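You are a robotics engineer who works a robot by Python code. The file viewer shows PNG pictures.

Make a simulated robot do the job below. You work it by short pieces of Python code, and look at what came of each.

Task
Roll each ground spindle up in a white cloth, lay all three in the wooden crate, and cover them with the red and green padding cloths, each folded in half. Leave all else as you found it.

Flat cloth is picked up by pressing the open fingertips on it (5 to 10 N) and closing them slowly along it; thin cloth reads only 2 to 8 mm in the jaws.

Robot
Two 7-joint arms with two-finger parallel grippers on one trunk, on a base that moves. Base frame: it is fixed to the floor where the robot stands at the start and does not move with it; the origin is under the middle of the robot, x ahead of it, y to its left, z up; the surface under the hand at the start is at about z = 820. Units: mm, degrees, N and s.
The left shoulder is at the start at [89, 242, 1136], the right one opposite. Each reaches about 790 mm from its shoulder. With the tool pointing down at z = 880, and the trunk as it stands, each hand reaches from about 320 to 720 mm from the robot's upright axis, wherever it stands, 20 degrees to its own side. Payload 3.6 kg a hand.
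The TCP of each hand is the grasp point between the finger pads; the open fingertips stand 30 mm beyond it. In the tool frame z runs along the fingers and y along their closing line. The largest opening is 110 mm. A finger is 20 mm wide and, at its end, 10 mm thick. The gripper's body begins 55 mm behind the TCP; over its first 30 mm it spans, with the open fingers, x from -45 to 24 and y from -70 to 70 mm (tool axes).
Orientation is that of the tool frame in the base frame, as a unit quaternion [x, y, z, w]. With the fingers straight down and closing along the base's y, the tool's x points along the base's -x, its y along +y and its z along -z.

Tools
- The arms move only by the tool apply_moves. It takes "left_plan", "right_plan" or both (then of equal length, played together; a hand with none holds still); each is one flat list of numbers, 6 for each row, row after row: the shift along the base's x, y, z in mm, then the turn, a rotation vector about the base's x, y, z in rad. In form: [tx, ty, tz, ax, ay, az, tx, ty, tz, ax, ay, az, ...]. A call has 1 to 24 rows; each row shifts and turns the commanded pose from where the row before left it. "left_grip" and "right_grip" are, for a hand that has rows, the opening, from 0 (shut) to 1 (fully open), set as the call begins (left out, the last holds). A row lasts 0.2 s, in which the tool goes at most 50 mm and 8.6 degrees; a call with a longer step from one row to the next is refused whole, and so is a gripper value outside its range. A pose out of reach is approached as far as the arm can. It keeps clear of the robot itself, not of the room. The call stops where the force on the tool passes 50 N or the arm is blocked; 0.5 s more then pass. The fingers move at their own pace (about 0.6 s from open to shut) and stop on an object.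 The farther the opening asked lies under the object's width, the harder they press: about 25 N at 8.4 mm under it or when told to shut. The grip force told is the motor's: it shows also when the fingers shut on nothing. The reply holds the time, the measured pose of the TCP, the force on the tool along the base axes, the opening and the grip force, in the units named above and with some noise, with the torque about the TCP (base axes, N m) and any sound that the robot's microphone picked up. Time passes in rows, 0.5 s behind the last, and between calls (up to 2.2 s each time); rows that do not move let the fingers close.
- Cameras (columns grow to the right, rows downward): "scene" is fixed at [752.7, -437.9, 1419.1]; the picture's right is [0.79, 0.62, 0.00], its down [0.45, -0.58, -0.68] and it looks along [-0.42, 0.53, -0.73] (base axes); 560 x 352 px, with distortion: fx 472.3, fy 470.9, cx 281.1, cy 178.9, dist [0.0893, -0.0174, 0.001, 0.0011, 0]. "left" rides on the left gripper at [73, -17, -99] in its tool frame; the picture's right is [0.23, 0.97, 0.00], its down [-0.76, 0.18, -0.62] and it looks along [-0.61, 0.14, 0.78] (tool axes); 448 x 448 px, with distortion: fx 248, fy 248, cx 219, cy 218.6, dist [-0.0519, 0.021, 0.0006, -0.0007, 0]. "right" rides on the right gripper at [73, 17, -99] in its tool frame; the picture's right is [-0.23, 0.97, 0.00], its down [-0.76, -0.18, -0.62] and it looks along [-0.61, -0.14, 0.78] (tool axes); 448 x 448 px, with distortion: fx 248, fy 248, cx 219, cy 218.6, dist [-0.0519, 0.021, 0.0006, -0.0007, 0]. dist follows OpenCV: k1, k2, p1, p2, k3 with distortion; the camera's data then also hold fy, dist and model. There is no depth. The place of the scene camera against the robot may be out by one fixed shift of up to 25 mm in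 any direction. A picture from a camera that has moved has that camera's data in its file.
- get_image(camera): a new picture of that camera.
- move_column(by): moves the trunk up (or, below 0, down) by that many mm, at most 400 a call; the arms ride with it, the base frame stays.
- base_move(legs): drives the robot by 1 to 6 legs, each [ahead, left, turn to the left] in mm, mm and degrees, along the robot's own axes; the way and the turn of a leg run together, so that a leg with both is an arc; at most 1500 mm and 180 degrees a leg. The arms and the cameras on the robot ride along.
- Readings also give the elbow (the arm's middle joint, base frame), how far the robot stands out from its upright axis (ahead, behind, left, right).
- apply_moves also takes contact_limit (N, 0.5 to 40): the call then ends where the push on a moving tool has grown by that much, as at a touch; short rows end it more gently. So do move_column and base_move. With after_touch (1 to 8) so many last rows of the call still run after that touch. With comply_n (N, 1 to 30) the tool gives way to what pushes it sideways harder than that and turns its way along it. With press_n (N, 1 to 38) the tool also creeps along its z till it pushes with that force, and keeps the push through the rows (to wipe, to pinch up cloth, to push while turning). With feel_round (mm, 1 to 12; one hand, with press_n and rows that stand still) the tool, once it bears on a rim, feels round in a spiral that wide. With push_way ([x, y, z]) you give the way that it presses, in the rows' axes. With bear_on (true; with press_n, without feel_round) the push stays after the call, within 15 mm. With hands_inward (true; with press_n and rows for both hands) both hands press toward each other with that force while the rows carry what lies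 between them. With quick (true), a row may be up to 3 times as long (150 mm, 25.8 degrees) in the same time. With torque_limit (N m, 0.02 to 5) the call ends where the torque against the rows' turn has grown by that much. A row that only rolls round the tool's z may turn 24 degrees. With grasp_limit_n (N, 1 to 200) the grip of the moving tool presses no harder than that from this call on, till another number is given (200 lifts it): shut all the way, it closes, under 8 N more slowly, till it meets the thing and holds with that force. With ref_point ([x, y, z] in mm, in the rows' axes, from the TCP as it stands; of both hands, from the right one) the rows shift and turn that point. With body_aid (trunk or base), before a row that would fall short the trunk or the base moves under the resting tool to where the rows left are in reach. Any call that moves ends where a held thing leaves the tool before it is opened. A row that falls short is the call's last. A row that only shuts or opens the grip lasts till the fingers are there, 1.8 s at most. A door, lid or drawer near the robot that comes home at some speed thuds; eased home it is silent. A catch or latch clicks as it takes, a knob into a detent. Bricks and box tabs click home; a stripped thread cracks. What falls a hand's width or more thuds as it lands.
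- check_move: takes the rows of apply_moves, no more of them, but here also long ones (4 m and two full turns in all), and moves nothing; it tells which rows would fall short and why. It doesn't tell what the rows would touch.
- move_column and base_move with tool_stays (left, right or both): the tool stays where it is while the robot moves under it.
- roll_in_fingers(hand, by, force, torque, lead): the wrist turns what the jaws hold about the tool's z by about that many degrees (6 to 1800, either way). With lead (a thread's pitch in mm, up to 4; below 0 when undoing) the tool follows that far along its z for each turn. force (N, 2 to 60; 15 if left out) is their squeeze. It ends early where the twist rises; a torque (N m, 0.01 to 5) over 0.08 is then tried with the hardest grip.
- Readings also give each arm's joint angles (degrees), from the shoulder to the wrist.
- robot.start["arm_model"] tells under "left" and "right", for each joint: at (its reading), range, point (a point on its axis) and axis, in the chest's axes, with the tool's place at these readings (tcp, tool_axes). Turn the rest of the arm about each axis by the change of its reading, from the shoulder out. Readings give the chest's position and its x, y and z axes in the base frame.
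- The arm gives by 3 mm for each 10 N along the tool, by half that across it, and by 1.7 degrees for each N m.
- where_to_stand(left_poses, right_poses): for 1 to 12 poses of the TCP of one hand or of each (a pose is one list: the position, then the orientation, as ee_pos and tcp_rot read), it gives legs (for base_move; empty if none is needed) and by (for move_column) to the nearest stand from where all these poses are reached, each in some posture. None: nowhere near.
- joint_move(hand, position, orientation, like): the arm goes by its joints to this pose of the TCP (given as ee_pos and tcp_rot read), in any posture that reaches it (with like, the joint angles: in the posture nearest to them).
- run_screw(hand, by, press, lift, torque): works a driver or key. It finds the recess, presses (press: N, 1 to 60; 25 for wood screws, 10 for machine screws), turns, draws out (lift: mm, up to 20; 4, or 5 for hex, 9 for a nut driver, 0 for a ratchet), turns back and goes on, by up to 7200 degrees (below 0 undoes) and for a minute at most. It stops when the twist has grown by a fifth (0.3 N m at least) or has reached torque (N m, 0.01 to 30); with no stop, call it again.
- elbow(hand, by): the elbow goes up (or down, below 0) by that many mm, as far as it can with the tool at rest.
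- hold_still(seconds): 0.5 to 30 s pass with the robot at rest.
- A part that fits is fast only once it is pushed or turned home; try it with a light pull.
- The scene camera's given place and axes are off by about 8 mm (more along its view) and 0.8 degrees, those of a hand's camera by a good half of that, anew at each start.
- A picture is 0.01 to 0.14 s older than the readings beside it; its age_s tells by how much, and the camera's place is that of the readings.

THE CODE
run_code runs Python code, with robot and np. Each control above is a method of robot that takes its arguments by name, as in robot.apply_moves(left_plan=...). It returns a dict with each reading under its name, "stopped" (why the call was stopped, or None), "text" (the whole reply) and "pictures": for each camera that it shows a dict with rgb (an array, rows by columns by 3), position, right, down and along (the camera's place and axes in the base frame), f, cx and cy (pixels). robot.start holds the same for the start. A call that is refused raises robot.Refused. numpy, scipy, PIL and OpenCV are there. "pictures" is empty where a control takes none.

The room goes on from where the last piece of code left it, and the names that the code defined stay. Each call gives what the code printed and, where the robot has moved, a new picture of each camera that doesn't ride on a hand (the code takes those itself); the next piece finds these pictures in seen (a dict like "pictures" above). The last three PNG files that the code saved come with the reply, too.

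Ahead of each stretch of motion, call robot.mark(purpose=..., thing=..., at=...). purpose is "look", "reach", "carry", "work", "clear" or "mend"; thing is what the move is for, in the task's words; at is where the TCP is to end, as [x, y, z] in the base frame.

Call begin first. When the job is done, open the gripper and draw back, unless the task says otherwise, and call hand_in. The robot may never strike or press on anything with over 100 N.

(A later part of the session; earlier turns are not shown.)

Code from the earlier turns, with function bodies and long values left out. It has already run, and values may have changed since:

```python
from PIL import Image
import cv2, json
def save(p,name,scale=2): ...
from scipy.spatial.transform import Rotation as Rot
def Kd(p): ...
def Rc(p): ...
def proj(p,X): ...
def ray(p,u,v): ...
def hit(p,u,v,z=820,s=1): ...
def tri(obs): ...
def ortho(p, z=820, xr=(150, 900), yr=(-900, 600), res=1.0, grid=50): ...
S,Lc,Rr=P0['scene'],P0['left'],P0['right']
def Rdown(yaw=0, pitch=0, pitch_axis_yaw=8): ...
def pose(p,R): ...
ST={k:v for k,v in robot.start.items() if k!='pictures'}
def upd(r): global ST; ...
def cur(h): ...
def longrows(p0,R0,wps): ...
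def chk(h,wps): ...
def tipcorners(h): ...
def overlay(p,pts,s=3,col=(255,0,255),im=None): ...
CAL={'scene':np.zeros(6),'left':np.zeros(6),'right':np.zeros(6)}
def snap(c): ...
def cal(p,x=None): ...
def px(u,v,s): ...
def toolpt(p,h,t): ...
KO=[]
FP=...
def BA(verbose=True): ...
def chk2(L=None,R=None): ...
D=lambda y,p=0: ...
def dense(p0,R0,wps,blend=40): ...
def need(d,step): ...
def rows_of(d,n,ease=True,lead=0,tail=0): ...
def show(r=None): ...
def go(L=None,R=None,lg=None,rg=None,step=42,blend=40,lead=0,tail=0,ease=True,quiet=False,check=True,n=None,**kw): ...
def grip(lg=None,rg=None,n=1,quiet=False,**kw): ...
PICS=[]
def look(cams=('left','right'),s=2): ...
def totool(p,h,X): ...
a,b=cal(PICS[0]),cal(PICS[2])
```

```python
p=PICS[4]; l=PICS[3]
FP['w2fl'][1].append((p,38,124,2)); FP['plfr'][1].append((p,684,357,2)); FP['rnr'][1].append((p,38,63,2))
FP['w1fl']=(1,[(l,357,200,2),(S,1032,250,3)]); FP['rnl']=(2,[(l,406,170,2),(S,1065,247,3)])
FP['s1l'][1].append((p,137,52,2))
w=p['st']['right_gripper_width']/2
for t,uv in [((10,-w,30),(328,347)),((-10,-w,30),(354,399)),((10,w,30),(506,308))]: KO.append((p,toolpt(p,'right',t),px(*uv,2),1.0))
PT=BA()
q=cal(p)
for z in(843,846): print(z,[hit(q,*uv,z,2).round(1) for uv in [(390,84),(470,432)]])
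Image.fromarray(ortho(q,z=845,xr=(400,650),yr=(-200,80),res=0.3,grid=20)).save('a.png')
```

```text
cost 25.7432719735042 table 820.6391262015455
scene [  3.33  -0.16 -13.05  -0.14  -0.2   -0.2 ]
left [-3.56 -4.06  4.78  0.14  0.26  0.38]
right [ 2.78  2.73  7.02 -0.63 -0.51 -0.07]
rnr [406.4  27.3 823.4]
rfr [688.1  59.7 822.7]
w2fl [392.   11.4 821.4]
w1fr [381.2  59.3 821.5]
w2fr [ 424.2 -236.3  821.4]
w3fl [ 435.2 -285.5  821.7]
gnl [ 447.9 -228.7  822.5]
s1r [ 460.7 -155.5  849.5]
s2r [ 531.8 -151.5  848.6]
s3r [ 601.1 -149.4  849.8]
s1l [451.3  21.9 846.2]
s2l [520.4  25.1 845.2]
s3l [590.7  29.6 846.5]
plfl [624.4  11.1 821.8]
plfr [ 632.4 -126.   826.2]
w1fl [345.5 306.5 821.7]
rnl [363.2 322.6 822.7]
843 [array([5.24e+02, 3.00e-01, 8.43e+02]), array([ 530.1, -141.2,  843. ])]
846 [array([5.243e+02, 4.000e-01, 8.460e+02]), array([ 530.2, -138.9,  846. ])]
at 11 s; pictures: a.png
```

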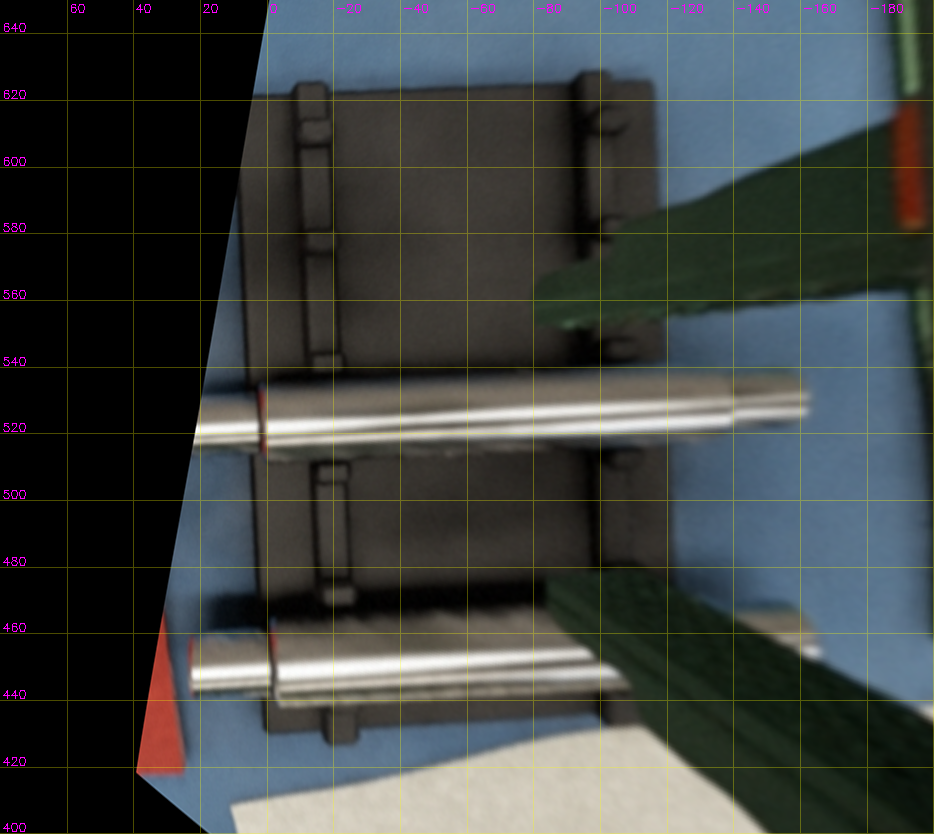

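```python
robot.mark(purpose='reach',thing='middle ground spindle',at=[526.5,-64,869.5])
go(R=[([526.5,-64,869.8],D(-87.2))],step=25)
grip(rg=0)
look(('right',));
```

```text
left [389.8 290.4 951.4] rpy [ -0.1   0.1 -89.9] w 23.2 g 24.9 F [-0.3, 0.2, -5.5] T [-0.01, -0.03, 0.0] q [78.6, 68.3, -63.1, 130.7, 130.9, -124.2, 13.8]
right [526.8 -64.3 869.5] rpy [  0.1   0.1 -87.1] w 49.6 g 0.0 F [0.4, 0.3, 0.0] T [-0.03, 0.06, 0.0] q [105.7, 17.1, -110.5, 86.6, -108.6, 84.3, -49.5]
t 11.9 stopped None base [0.5, 3.6, -0.2]
>> right joints allow a turn about the tool's z of: [250.0, -120.0]
left [390.  290.2 951.3] rpy [ -0.1   0.1 -89.9] w 23.2 g 25.0 F [-0.3, 0.1, -5.5] T [-0.01, -0.03, 0.0] q [78.6, 68.3, -63.1, 130.7, 130.9, -124.2, 13.7]
right [526.8 -64.5 869.7] rpy [  0.1   0.1 -87.1] w 23.2 g 25.0 F [2.1, -0.9, 2.1] T [-0.04, -0.04, 0.01] q [105.8, 17.1, -110.5, 86.7, -108.7, 84.3, -49.5]
t 12.8 stopped None base [0.5, 3.6, -0.2]
>> right joints allow a turn about the tool's z of: [250.0, -120.0]
pic 5 right
at 13 s; pictures: scene, right.png
```

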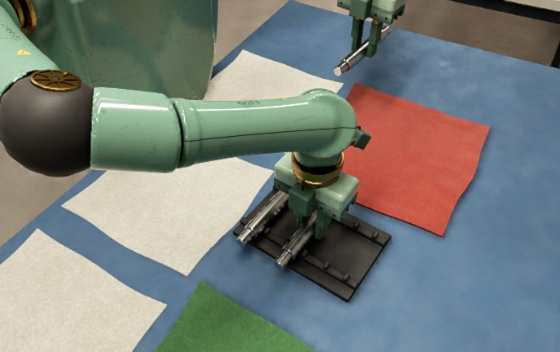

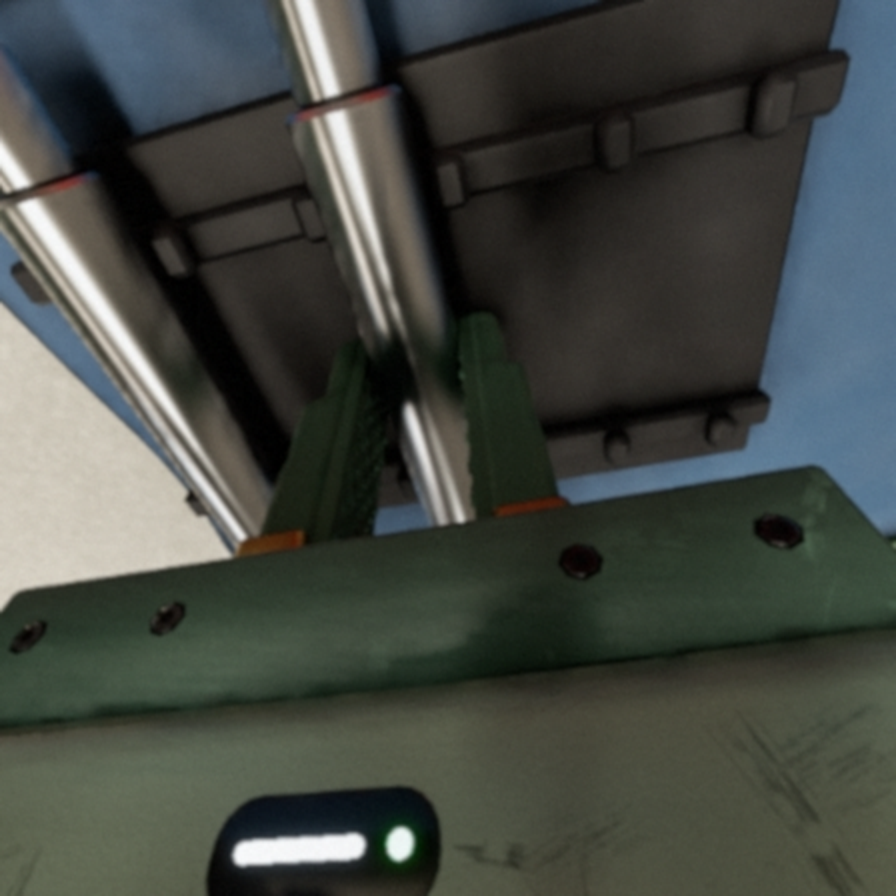

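```python
Sfull=dict(seen['scene']); Sfull['name']='scene'
robot.mark(purpose='carry',thing='two ground spindles to the white cloths',at=[390,-299,960])
go(R=[([526.8,-64.5,930],D(-87)),([400,-299,960],D(-90))],L=[([390,40,950],D(-90))],step=36,blend=30)
robot.mark(purpose='carry',thing='two ground spindles to the white cloths',at=[216,-101,950])
r=upd(robot.base_move(legs=[[-179,-182,7.4]])); show(r)
look(('left','right','scene'));
```

```text
left [389.   39.3 949.8] rpy [  0.2   0.1 -90.2] w 23.2 g 25.0 F [-0.5, 0.4, -5.5] T [-0.05, -0.06, 0.01] q [91.6, 20.6, -79.6, 117.8, 129.0, -125.0, 49.6]
right [ 399.9 -299.1  960. ] rpy [  0.2  -0.1 -89.8] w 23.2 g 25.3 F [0.7, -0.2, -5.6] T [0.03, 0.09, 0.0] q [130.3, 68.2, -120.2, 128.5, -113.5, 97.5, -62.8]
t 15.5 stopped None base [0.5, 3.6, -0.2]
>> left joints allow a turn about the tool's z of: [240.0, -190.0]
>> right joints allow a turn about the tool's z of: [240.0, -110.0]
left [ 217.3 -103.6  949.3] rpy [  0.2  -0.  -82.9] w 23.2 g 25.0 F [-0.3, 0.2, -5.6] T [-0.02, -0.05, 0.01] q [91.6, 20.6, -79.6, 117.7, 128.9, -125.1, 49.4]
right [ 270.5 -438.2  959.8] rpy [  0.2  -0.1 -82.5] w 23.2 g 25.4 F [0.1, -0.1, -5.3] T [0.03, 0.0, -0.01] q [130.3, 68.1, -120.2, 128.4, -113.5, 97.5, -62.8]
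t 17.8 stopped None base [-162.8, -194.4, 7.1]
pic 6 left
pic 7 right
pic 8 scene
at 18 s; pictures: scene, left.png, right.png, scene.png
```

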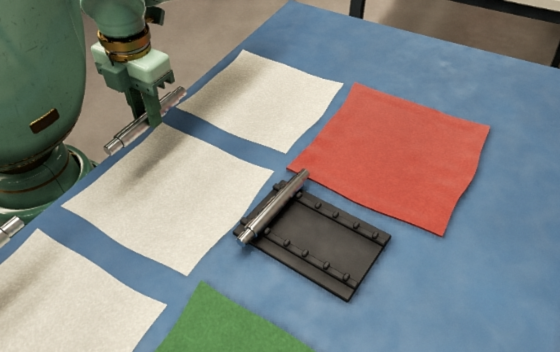

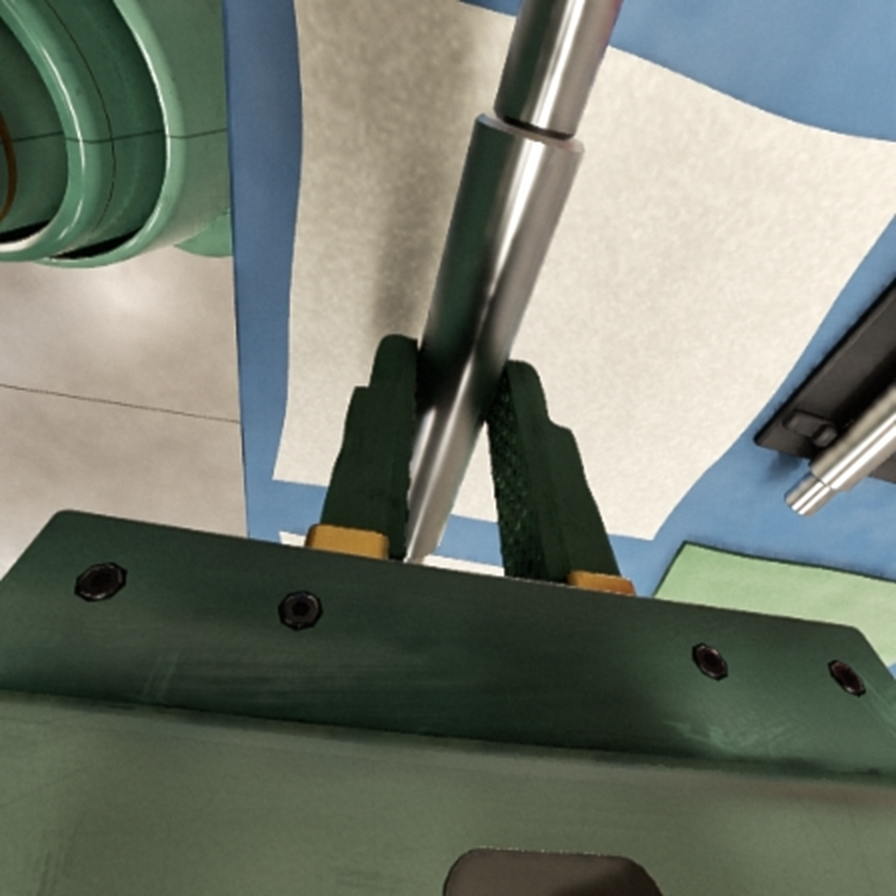

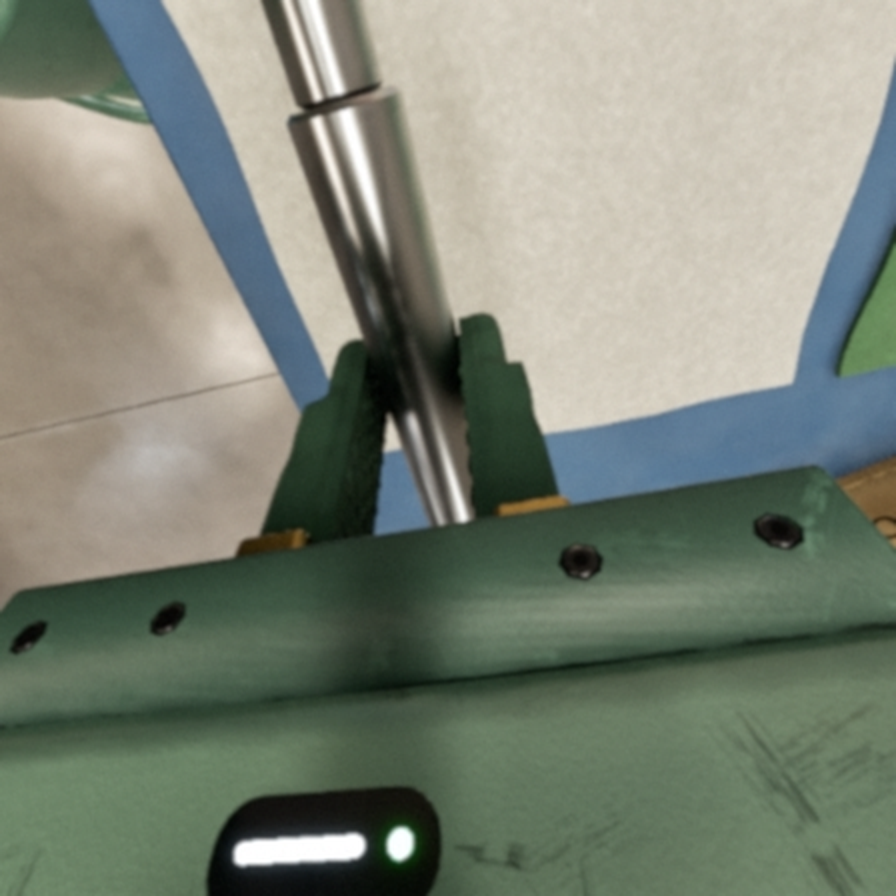

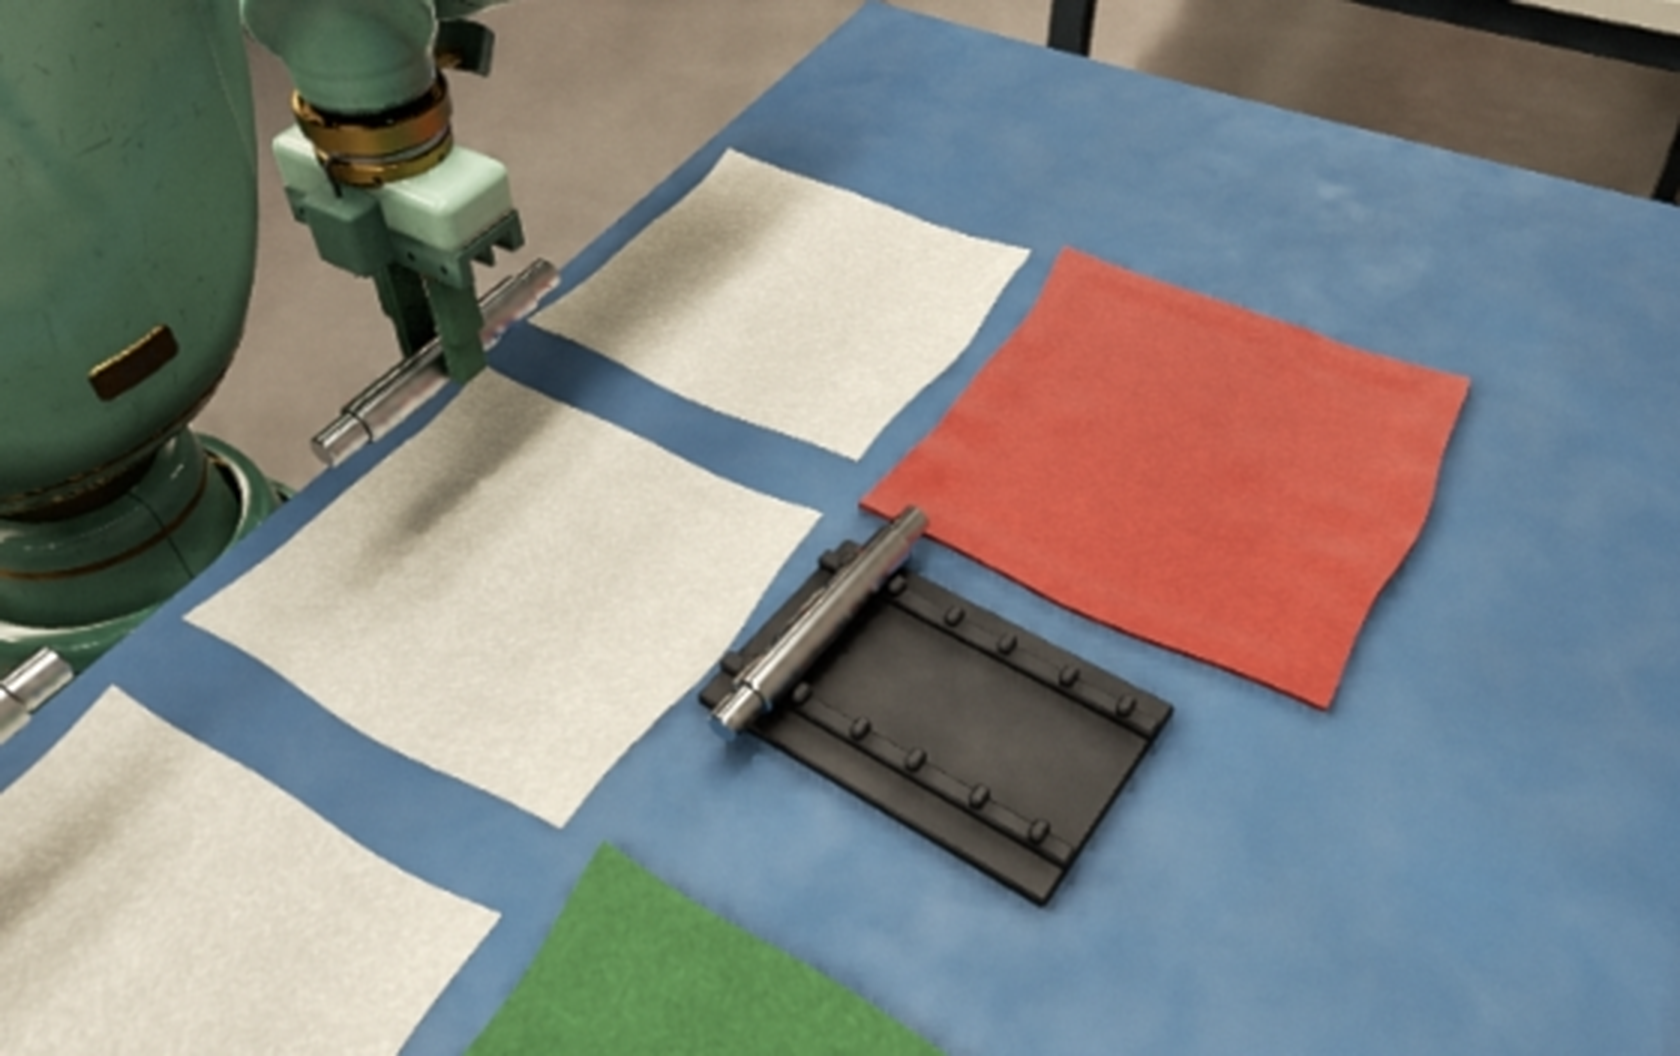

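```python
TH=7.2
RT=Rot.from_euler('z',TH,degrees=True)
def T(u,v,z): return RT.apply([u,v,z])
def iT(X): return RT.inv().apply(np.array(X,float))
def DT(yaw=0,pitch=0): return Rdown(yaw+TH,pitch,TH)
def orthoT(p,z=821,ur=(100,450),vr=(-320,20),res=.4,grid=20,al=.25):
    us=np.arange(ur[1],ur[0],-res); vs=np.arange(vr[1],vr[0],-res)
    Vg,Ug=np.meshgrid(vs,us)
    uv=proj(cal(p),RT.apply(np.stack([Ug.ravel(),Vg.ravel(),np.full(Ug.size,z)],1))).astype(np.float32)
    im=np.ascontiguousarray(cv2.remap(p['rgb'],uv[:,0].reshape(Ug.shape),uv[:,1].reshape(Ug.shape),cv2.INTER_CUBIC))
    if grid:
        ov=im.copy()
        for x in np.arange(np.ceil(ur[0]/grid)*grid,ur[1],grid):
            r=int(round((ur[1]-x)/res)); cv2.line(ov,(0,r),(im.shape[1],r),(0,255,255),1)
        for y in np.arange(np.ceil(vr[0]/grid)*grid,vr[1],grid):
            c=int(round((vr[1]-y)/res)); cv2.line(ov,(c,0),(c,im.shape[0]),(0,255,255),1)
        im=cv2.addWeighted(ov,al,im,1-al,0)
        for x in np.arange(np.ceil(ur[0]/grid)*grid,ur[1],grid):
            r=int(round((ur[1]-x)/res)); cv2.putText(im,str(int(x)),(2,r-2),0,.4,(255,0,255),1)
        for y in np.arange(np.ceil(vr[0]/grid)*grid,vr[1],grid):
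            c=int(round((vr[1]-y)/res)); cv2.putText(im,str(int(y)),(c+2,12),0,.4,(255,0,255),1)
    return im
def sv(im,n): Image.fromarray(im).save(n)
def hT(p,u,v,z=821,s=2): return iT(hit(cal(p),u,v,z,s)).round(1)
l=PICS[6]
FP['w2nr']=(1,[(l,272,479,2),(S,183,618,3)]); FP['w2fr'][1].append((l,652,540,2)); FP['gnl'][1].append((l,686,543,2)); FP['w3nl']=(1,[(l,278,532,2),(S,112,685,3)])
FP['w3fr']=(1,[(PICS[7],795,385,2),(Rr,24,323,2)]); FP['gnr']=(2,[(PICS[7],838,376,2),(Rr,48,349,2)])
PT=BA(False); print(CAL); print({k:iT(v).round(0).tolist() for k,v in PT.items()})
sv(orthoT(PICS[8],ur=(80,460),vr=(-480,320),res=.5),'a.png')
sv(orthoT(PICS[6]),'b.png')
sv(orthoT(PICS[7],vr=(-660,-300)),'c.png')
print(iT(cur('left')[0]),iT(cur('right')[0]),iT([-162.8,-194.4,0]))
```

```text
{'scene': array([  4.87404898,  -0.73933915, -15.37530073,  -0.0634832 ,
        -0.09192536,  -0.32134589]), 'left': array([-4.28338521, -4.3815833 ,  3.88903661,  0.31559142, -0.00607276,
        0.25942759]), 'right': array([ 3.21023662e+00,  2.47135658e+00,  7.35890364e+00, -5.84741449e-01,
       -3.72896219e-01, -5.77024862e-03])}
{'rnr': [406.0, -24.0, 823.0], 'rfr': [691.0, -27.0, 822.0], 'w2fl': [390.0, -38.0, 821.0], 'w1fr': [386.0, 11.0, 820.0], 'w2fr': [391.0, -288.0, 820.0], 'w3fl': [396.0, -338.0, 821.0], 'gnl': [415.0, -284.0, 821.0], 's1r': [438.0, -213.0, 849.0], 's2r': [509.0, -217.0, 848.0], 's3r': [578.0, -224.0, 849.0], 's1l': [450.0, -35.0, 846.0], 's2l': [520.0, -40.0, 844.0], 's3l': [591.0, -45.0, 845.0], 'plfl': [622.0, -67.0, 820.0], 'plfr': [612.0, -205.0, 825.0], 'w1fl': [381.0, 261.0, 821.0], 'rnl': [401.0, 274.0, 822.0], 'w2nr': [128.0, -286.0, 820.0], 'w3nl': [133.0, -337.0, 821.0], 'w3fr': [398.0, -589.0, 821.0], 'gnr': [420.0, -587.0, 822.0]}
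[ 202.6020016  -130.01799471  949.3       ] [ 213.44600376 -468.6473018   959.8       ] [-185.88105398 -172.46284751    0.        ]
at 18 s; pictures: a.png, b.png, c.png
```

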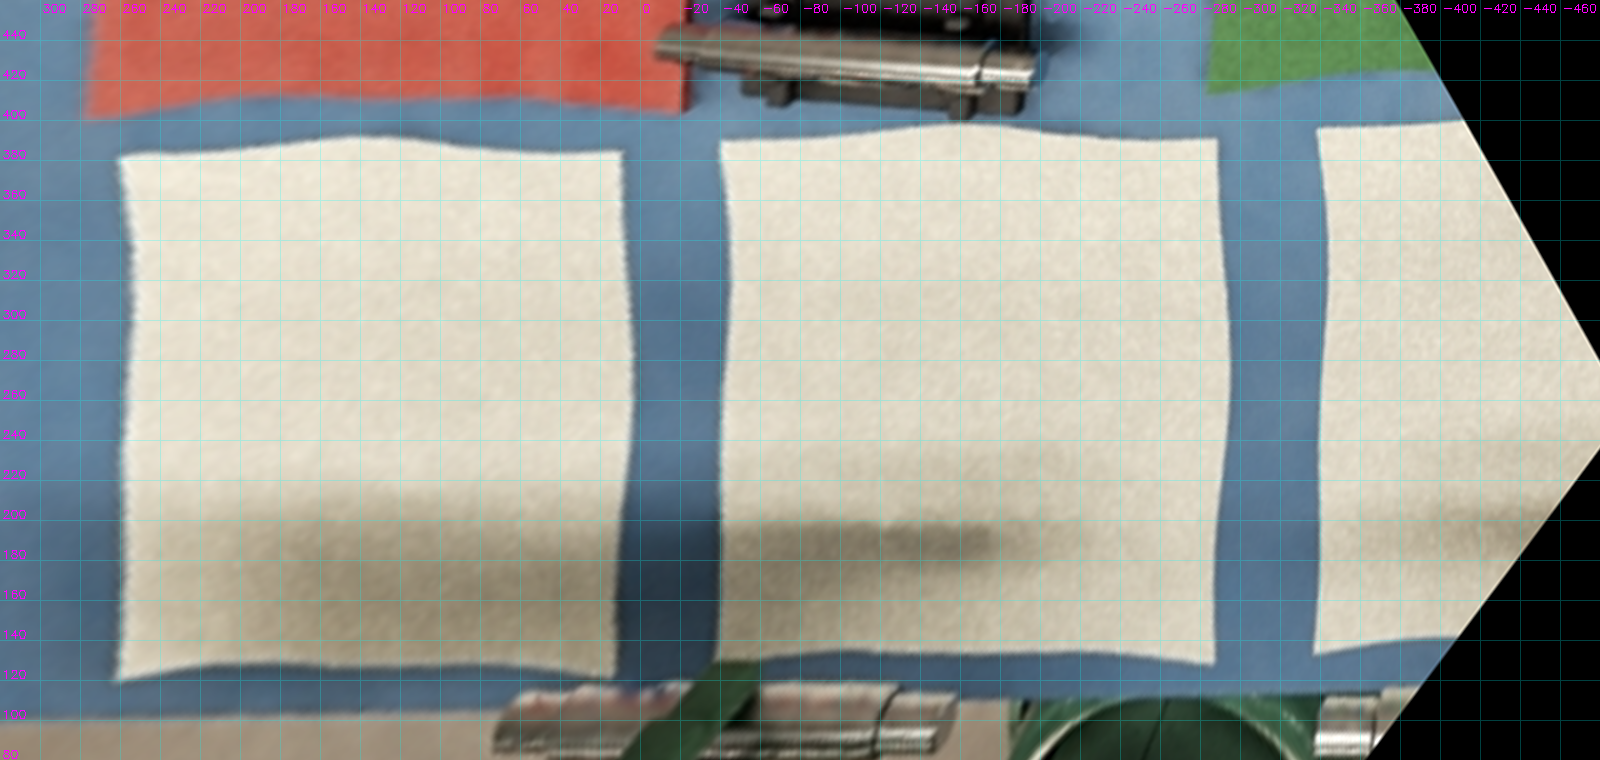

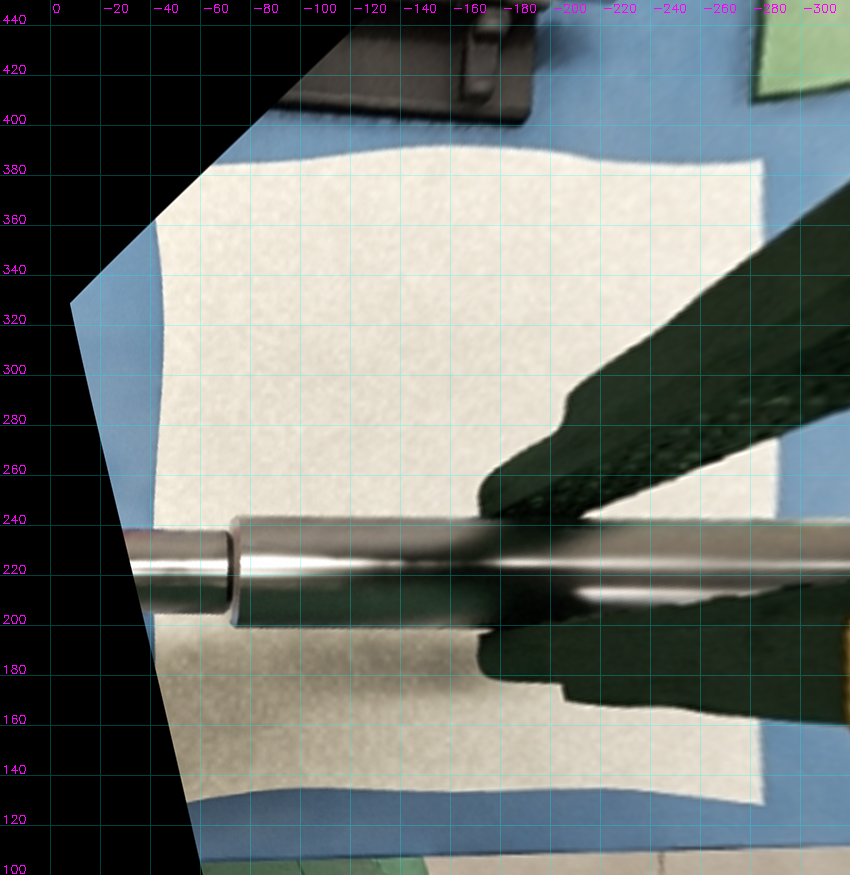

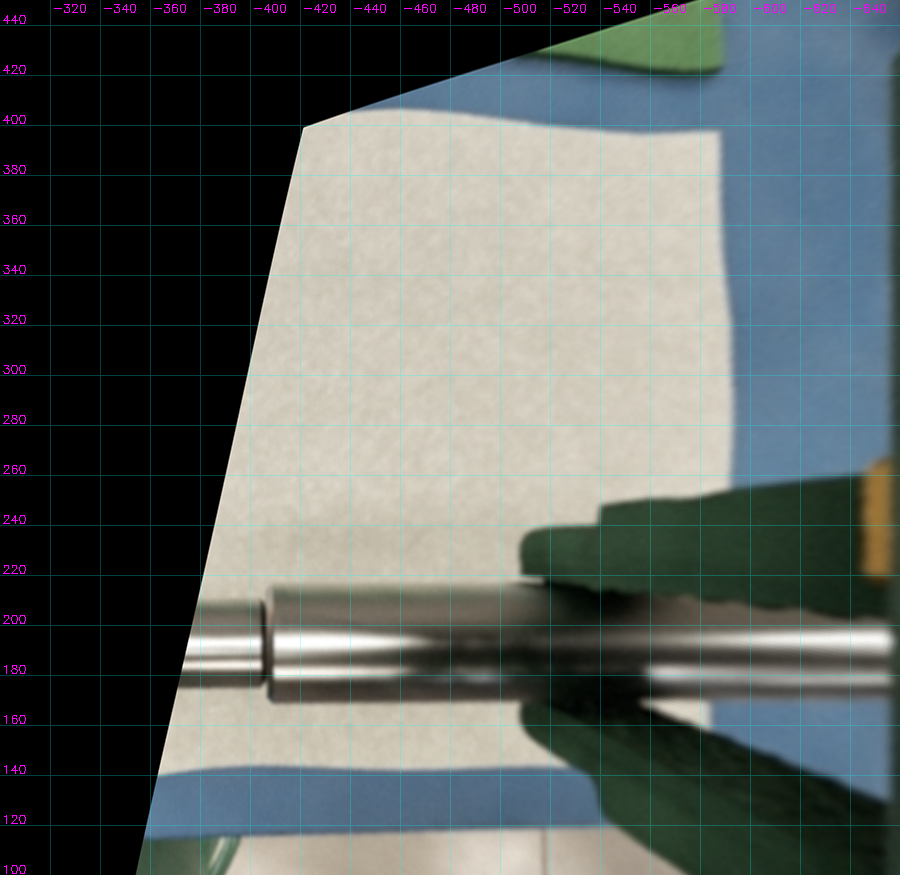

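```python
robot.mark(purpose='carry',thing='ground spindle onto the middle white cloth',at=T(213,-163,857).tolist())
go(L=[(T(213,-163,900),DT(-90)),(T(213,-163,866),DT(-90))],step=28,blend=25,quiet=True)
r=go(L=[(T(213,-163,852),DT(-90))],step=2.5,ease=False,contact_limit=4)
print(iT(cur('left')[0]))
look(('left',));
```

```text
left [ 231.4 -134.8  853.9] rpy [ -0.2  -0.2 -82.5] w 23.2 g 24.9 F [0.0, -0.1, -4.0] T [-0.02, -0.04, 0.01] q [76.5, 14.9, -81.5, 108.2, 110.1, -122.2, 42.2]
right [ 270.2 -438.4  959.9] rpy [  0.2  -0.1 -82.5] w 23.2 g 24.6 F [-0.1, 0.2, -5.4] T [-0.02, -0.01, 0.0] q [130.2, 68.1, -120.3, 128.4, -113.5, 97.4, -62.8]
t 21.2 stopped stopped in row 6 (left hand): the force on the tool changed by as much as was asked; the commanded pose now lies on the row's line, as far along as the tool got base [-162.6, -194.2, 7.1]
>> left joints allow a turn about the tool's z of: [230.0, -140.0]
>> stopped in row 6 (left hand): the force on the tool changed by as much as was asked; the commanded pose now lies on the row's line, as far along as the tool got
[ 212.680422   -162.73917198  853.9       ]
pic 9 left
at 21 s; pictures: scene, left.png
```

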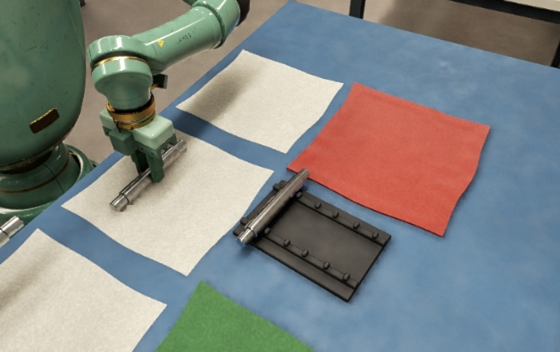

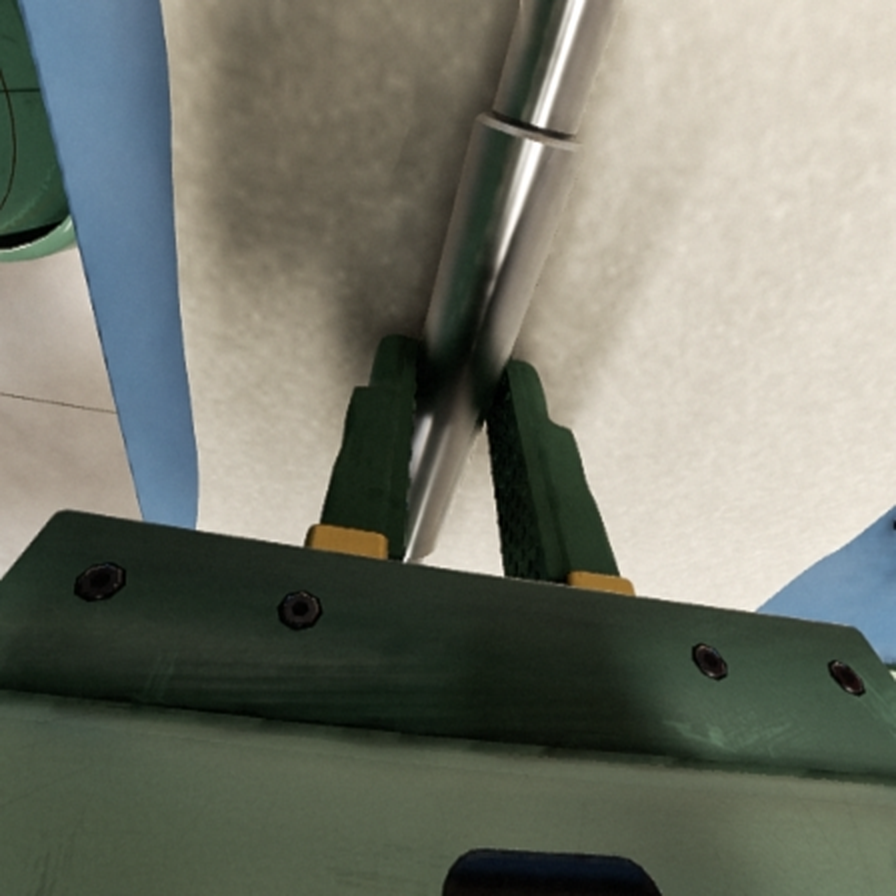

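```python
robot.mark(purpose='clear',thing='ground spindle on the middle white cloth',at=cur('left')[0].tolist())
grip(lg=38/110)
a=look(('left',))[0]
b=look(('left',))[0]
print(ST['time'])
sv(np.hstack([orthoT(a,z=830,ur=(120,280),vr=(-240,-60),res=.25,grid=10),orthoT(b,z=830,ur=(120,280),vr=(-240,-60),res=.25,grid=10)]),'a.png')
```

```text
left [ 231.6 -135.1  853.8] rpy [ -0.3  -0.1 -82.5] w 38.2 g 0.1 F [-0.4, 0.1, 0.0] T [-0.01, -0.05, 0.0] q [76.5, 14.8, -81.5, 108.1, 110.1, -122.2, 42.1]
right [ 270.1 -438.4  959.9] rpy [  0.2  -0.1 -82.5] w 23.2 g 25.2 F [-0.1, 0.2, -5.5] T [-0.02, 0.0, 0.0] q [130.2, 68.1, -120.3, 128.4, -113.5, 97.4, -62.8]
t 21.8 stopped None base [-162.6, -194.2, 7.1]
>> left joints allow a turn about the tool's z of: [230.0, -140.0]
pic 10 left
pic 11 left
21.8
at 22 s; pictures: scene, left.png, a.png
```

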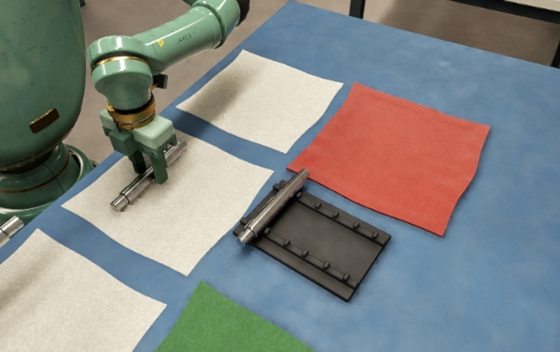

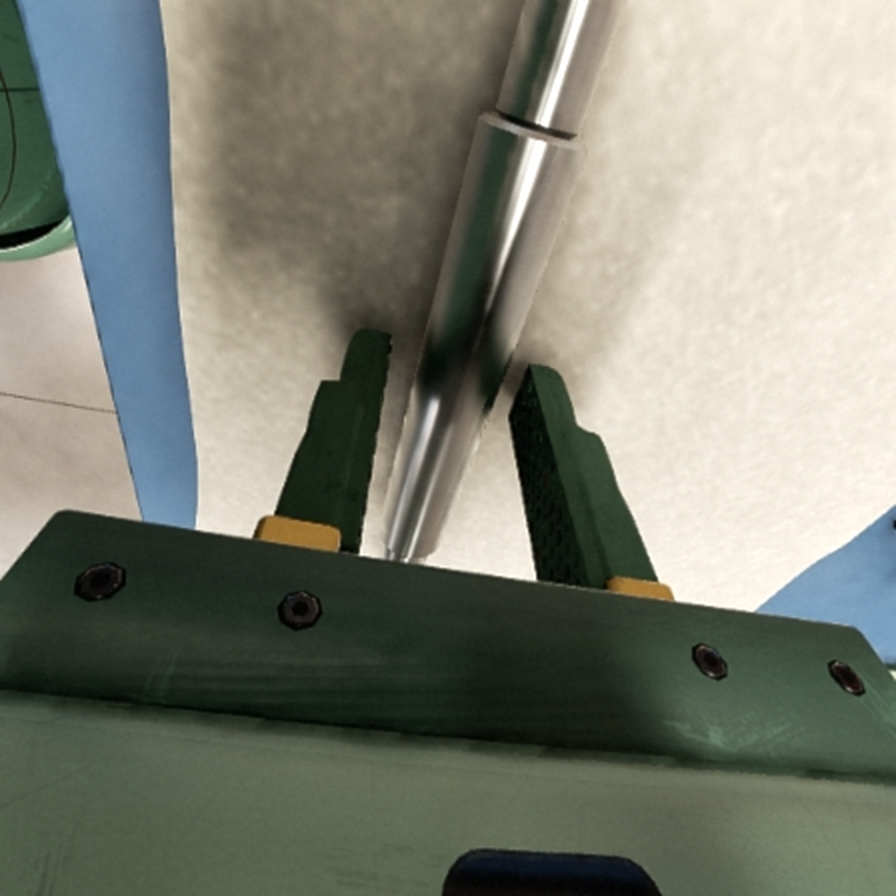

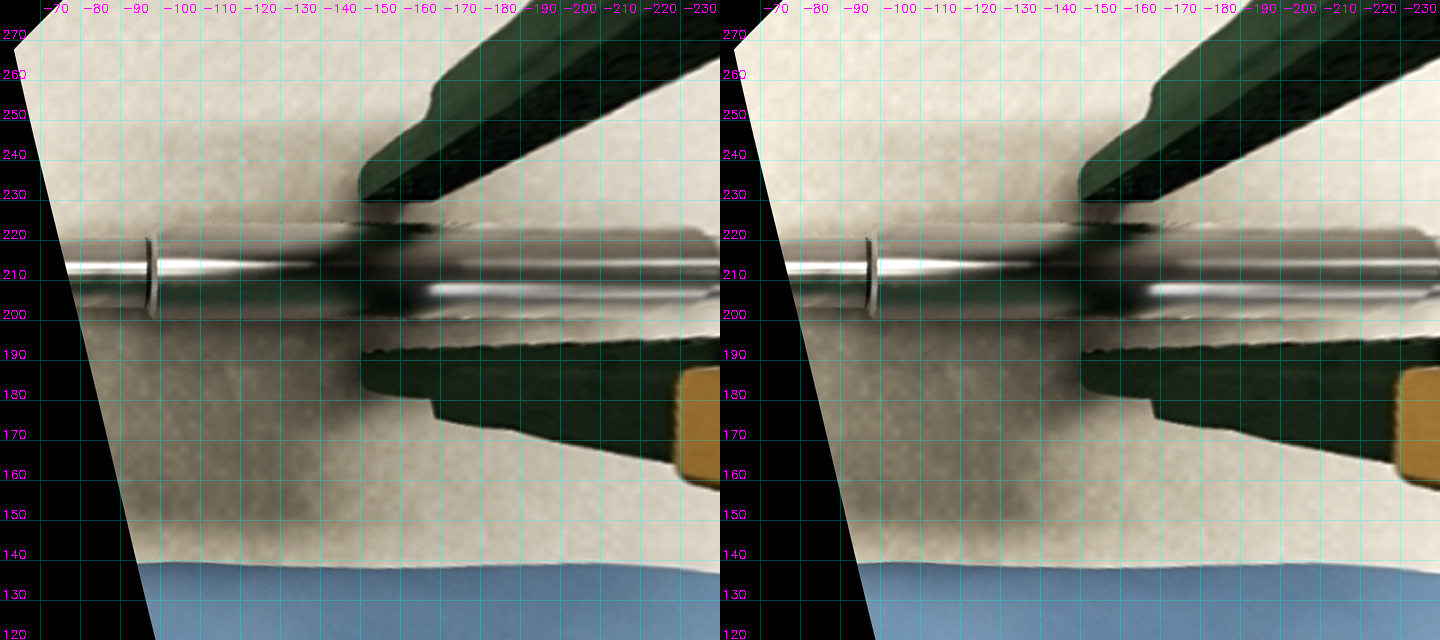

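```python
robot.mark(purpose='reach',thing='near edge of the middle white cloth',at=T(160,-163,848).tolist())
go(L=[(T(212.5,-163,886),DT(-90)),(T(160,-163,886),DT(-90)),(T(160,-163,856),DT(-90))],step=20,blend=12,quiet=True)
a=look(('left',))[0]
sv(orthoT(a,z=818,ur=(100,260),vr=(-240,-60),res=.25,grid=10),'a.png'); show()
```

```text
pic 12 left
left [ 179.  -140.9  856.4] rpy [  0.    0.2 -83.1] w 38.2 g 0.0 F [-0.4, 0.0, -0.2] T [0.01, -0.05, 0.01] q [78.2, 14.9, -86.6, 118.1, 110.7, -121.3, 52.3]
right [ 270.  -438.4  960. ] rpy [  0.2  -0.1 -82.5] w 23.2 g 25.1 F [-0.1, 0.2, -5.5] T [-0.02, 0.0, 0.0] q [130.1, 68.1, -120.3, 128.4, -113.6, 97.3, -62.8]
at 24 s; pictures: scene, left.png, a.png
```

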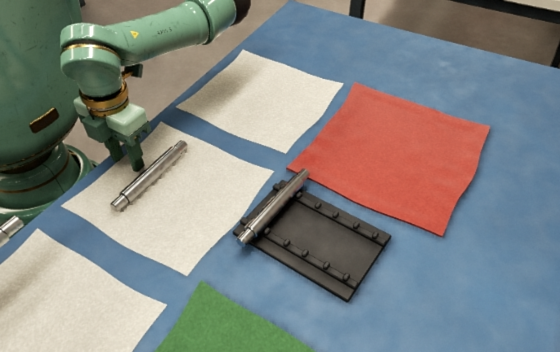

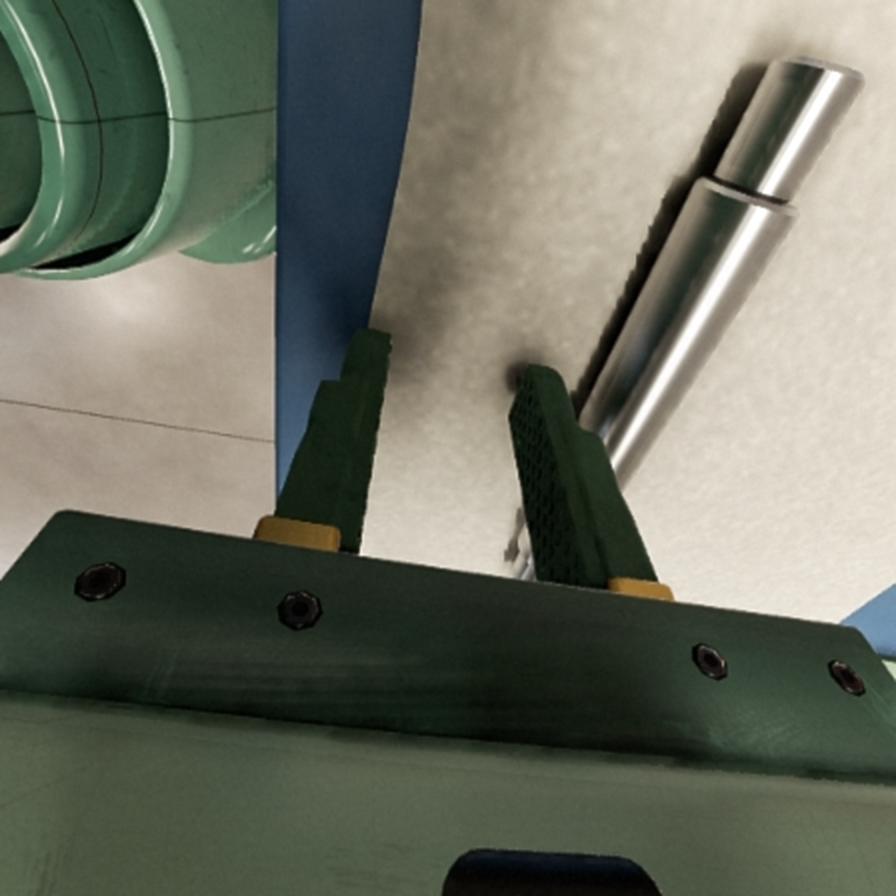

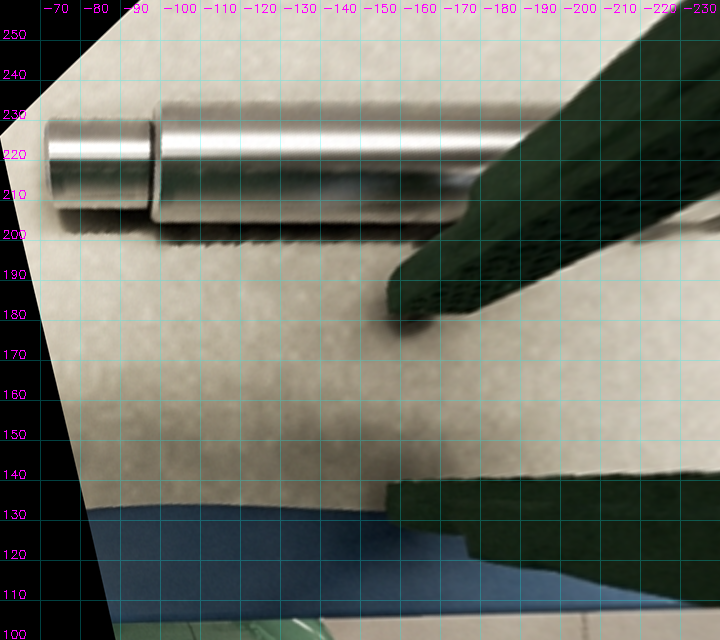

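```python
robot.mark(purpose='reach',thing='near edge of the middle white cloth',at=T(162,-163,848).tolist())
r=go(L=[(T(162,-163,851),DT(-90)),(T(162,-163,843),DT(-90))],step=2.5,ease=False,contact_limit=4,blend=1)
robot.mark(purpose='work',thing='pinch up the edge of the middle white cloth',at=T(172,-163,847).tolist())
d=T(2,0,0)
r=upd(robot.apply_moves(left_plan=[float(d[0]),float(d[1]),0,0,0,0]*6,left_grip=0,press_n=7,grasp_limit_n=7)); show(r)
print(iT(cur('left')[0]))
look(('left','scene'));
```

```text
left [ 181.1 -142.2  848.6] rpy [  0.    0.2 -82.6] w 38.2 g 0.0 F [0.2, 0.5, 0.8] T [-0.01, -0.02, 0.01] q [77.2, 14.7, -86.9, 116.9, 109.1, -120.7, 51.5]
right [ 269.9 -438.4  960.1] rpy [  0.2  -0.1 -82.5] w 23.2 g 24.9 F [0.0, 0.0, -5.3] T [0.0, 0.0, 0.0] q [130.1, 68.1, -120.3, 128.4, -113.6, 97.4, -62.8]
t 25.2 stopped stopped in row 6 (left hand): the force on the tool changed by as much as was asked; the commanded pose now lies on the row's line, as far along as the tool got base [-162.6, -194.2, 7.1]
>> left joints allow a turn about the tool's z of: [240.0, -130.0]
>> stopped in row 6 (left hand): the force on the tool changed by as much as was asked; the commanded pose now lies on the row's line, as far along as the tool got
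left [ 193.  -140.9  848.2] rpy [ -0.2   0.  -82.6] w 1.8 g 18.8 F [-1.4, 1.2, 7.3] T [0.02, 0.05, -0.01] q [77.0, 15.0, -85.9, 114.8, 108.9, -120.2, 48.6]
right [ 269.7 -438.5  960.1] rpy [  0.2  -0.1 -82.5] w 23.2 g 24.3 F [0.2, 0.1, -5.4] T [-0.02, 0.03, 0.0] q [130.1, 68.1, -120.3, 128.4, -113.6, 97.3, -62.8]
t 27.7 stopped None base [-162.6, -194.2, 7.1]
>> left joints allow a turn about the tool's z of: [240.0, -130.0]
[ 173.81868474 -163.97827549  848.2       ]
pic 13 left
pic 14 scene
at 28 s; pictures: scene, left.png, scene.png
```

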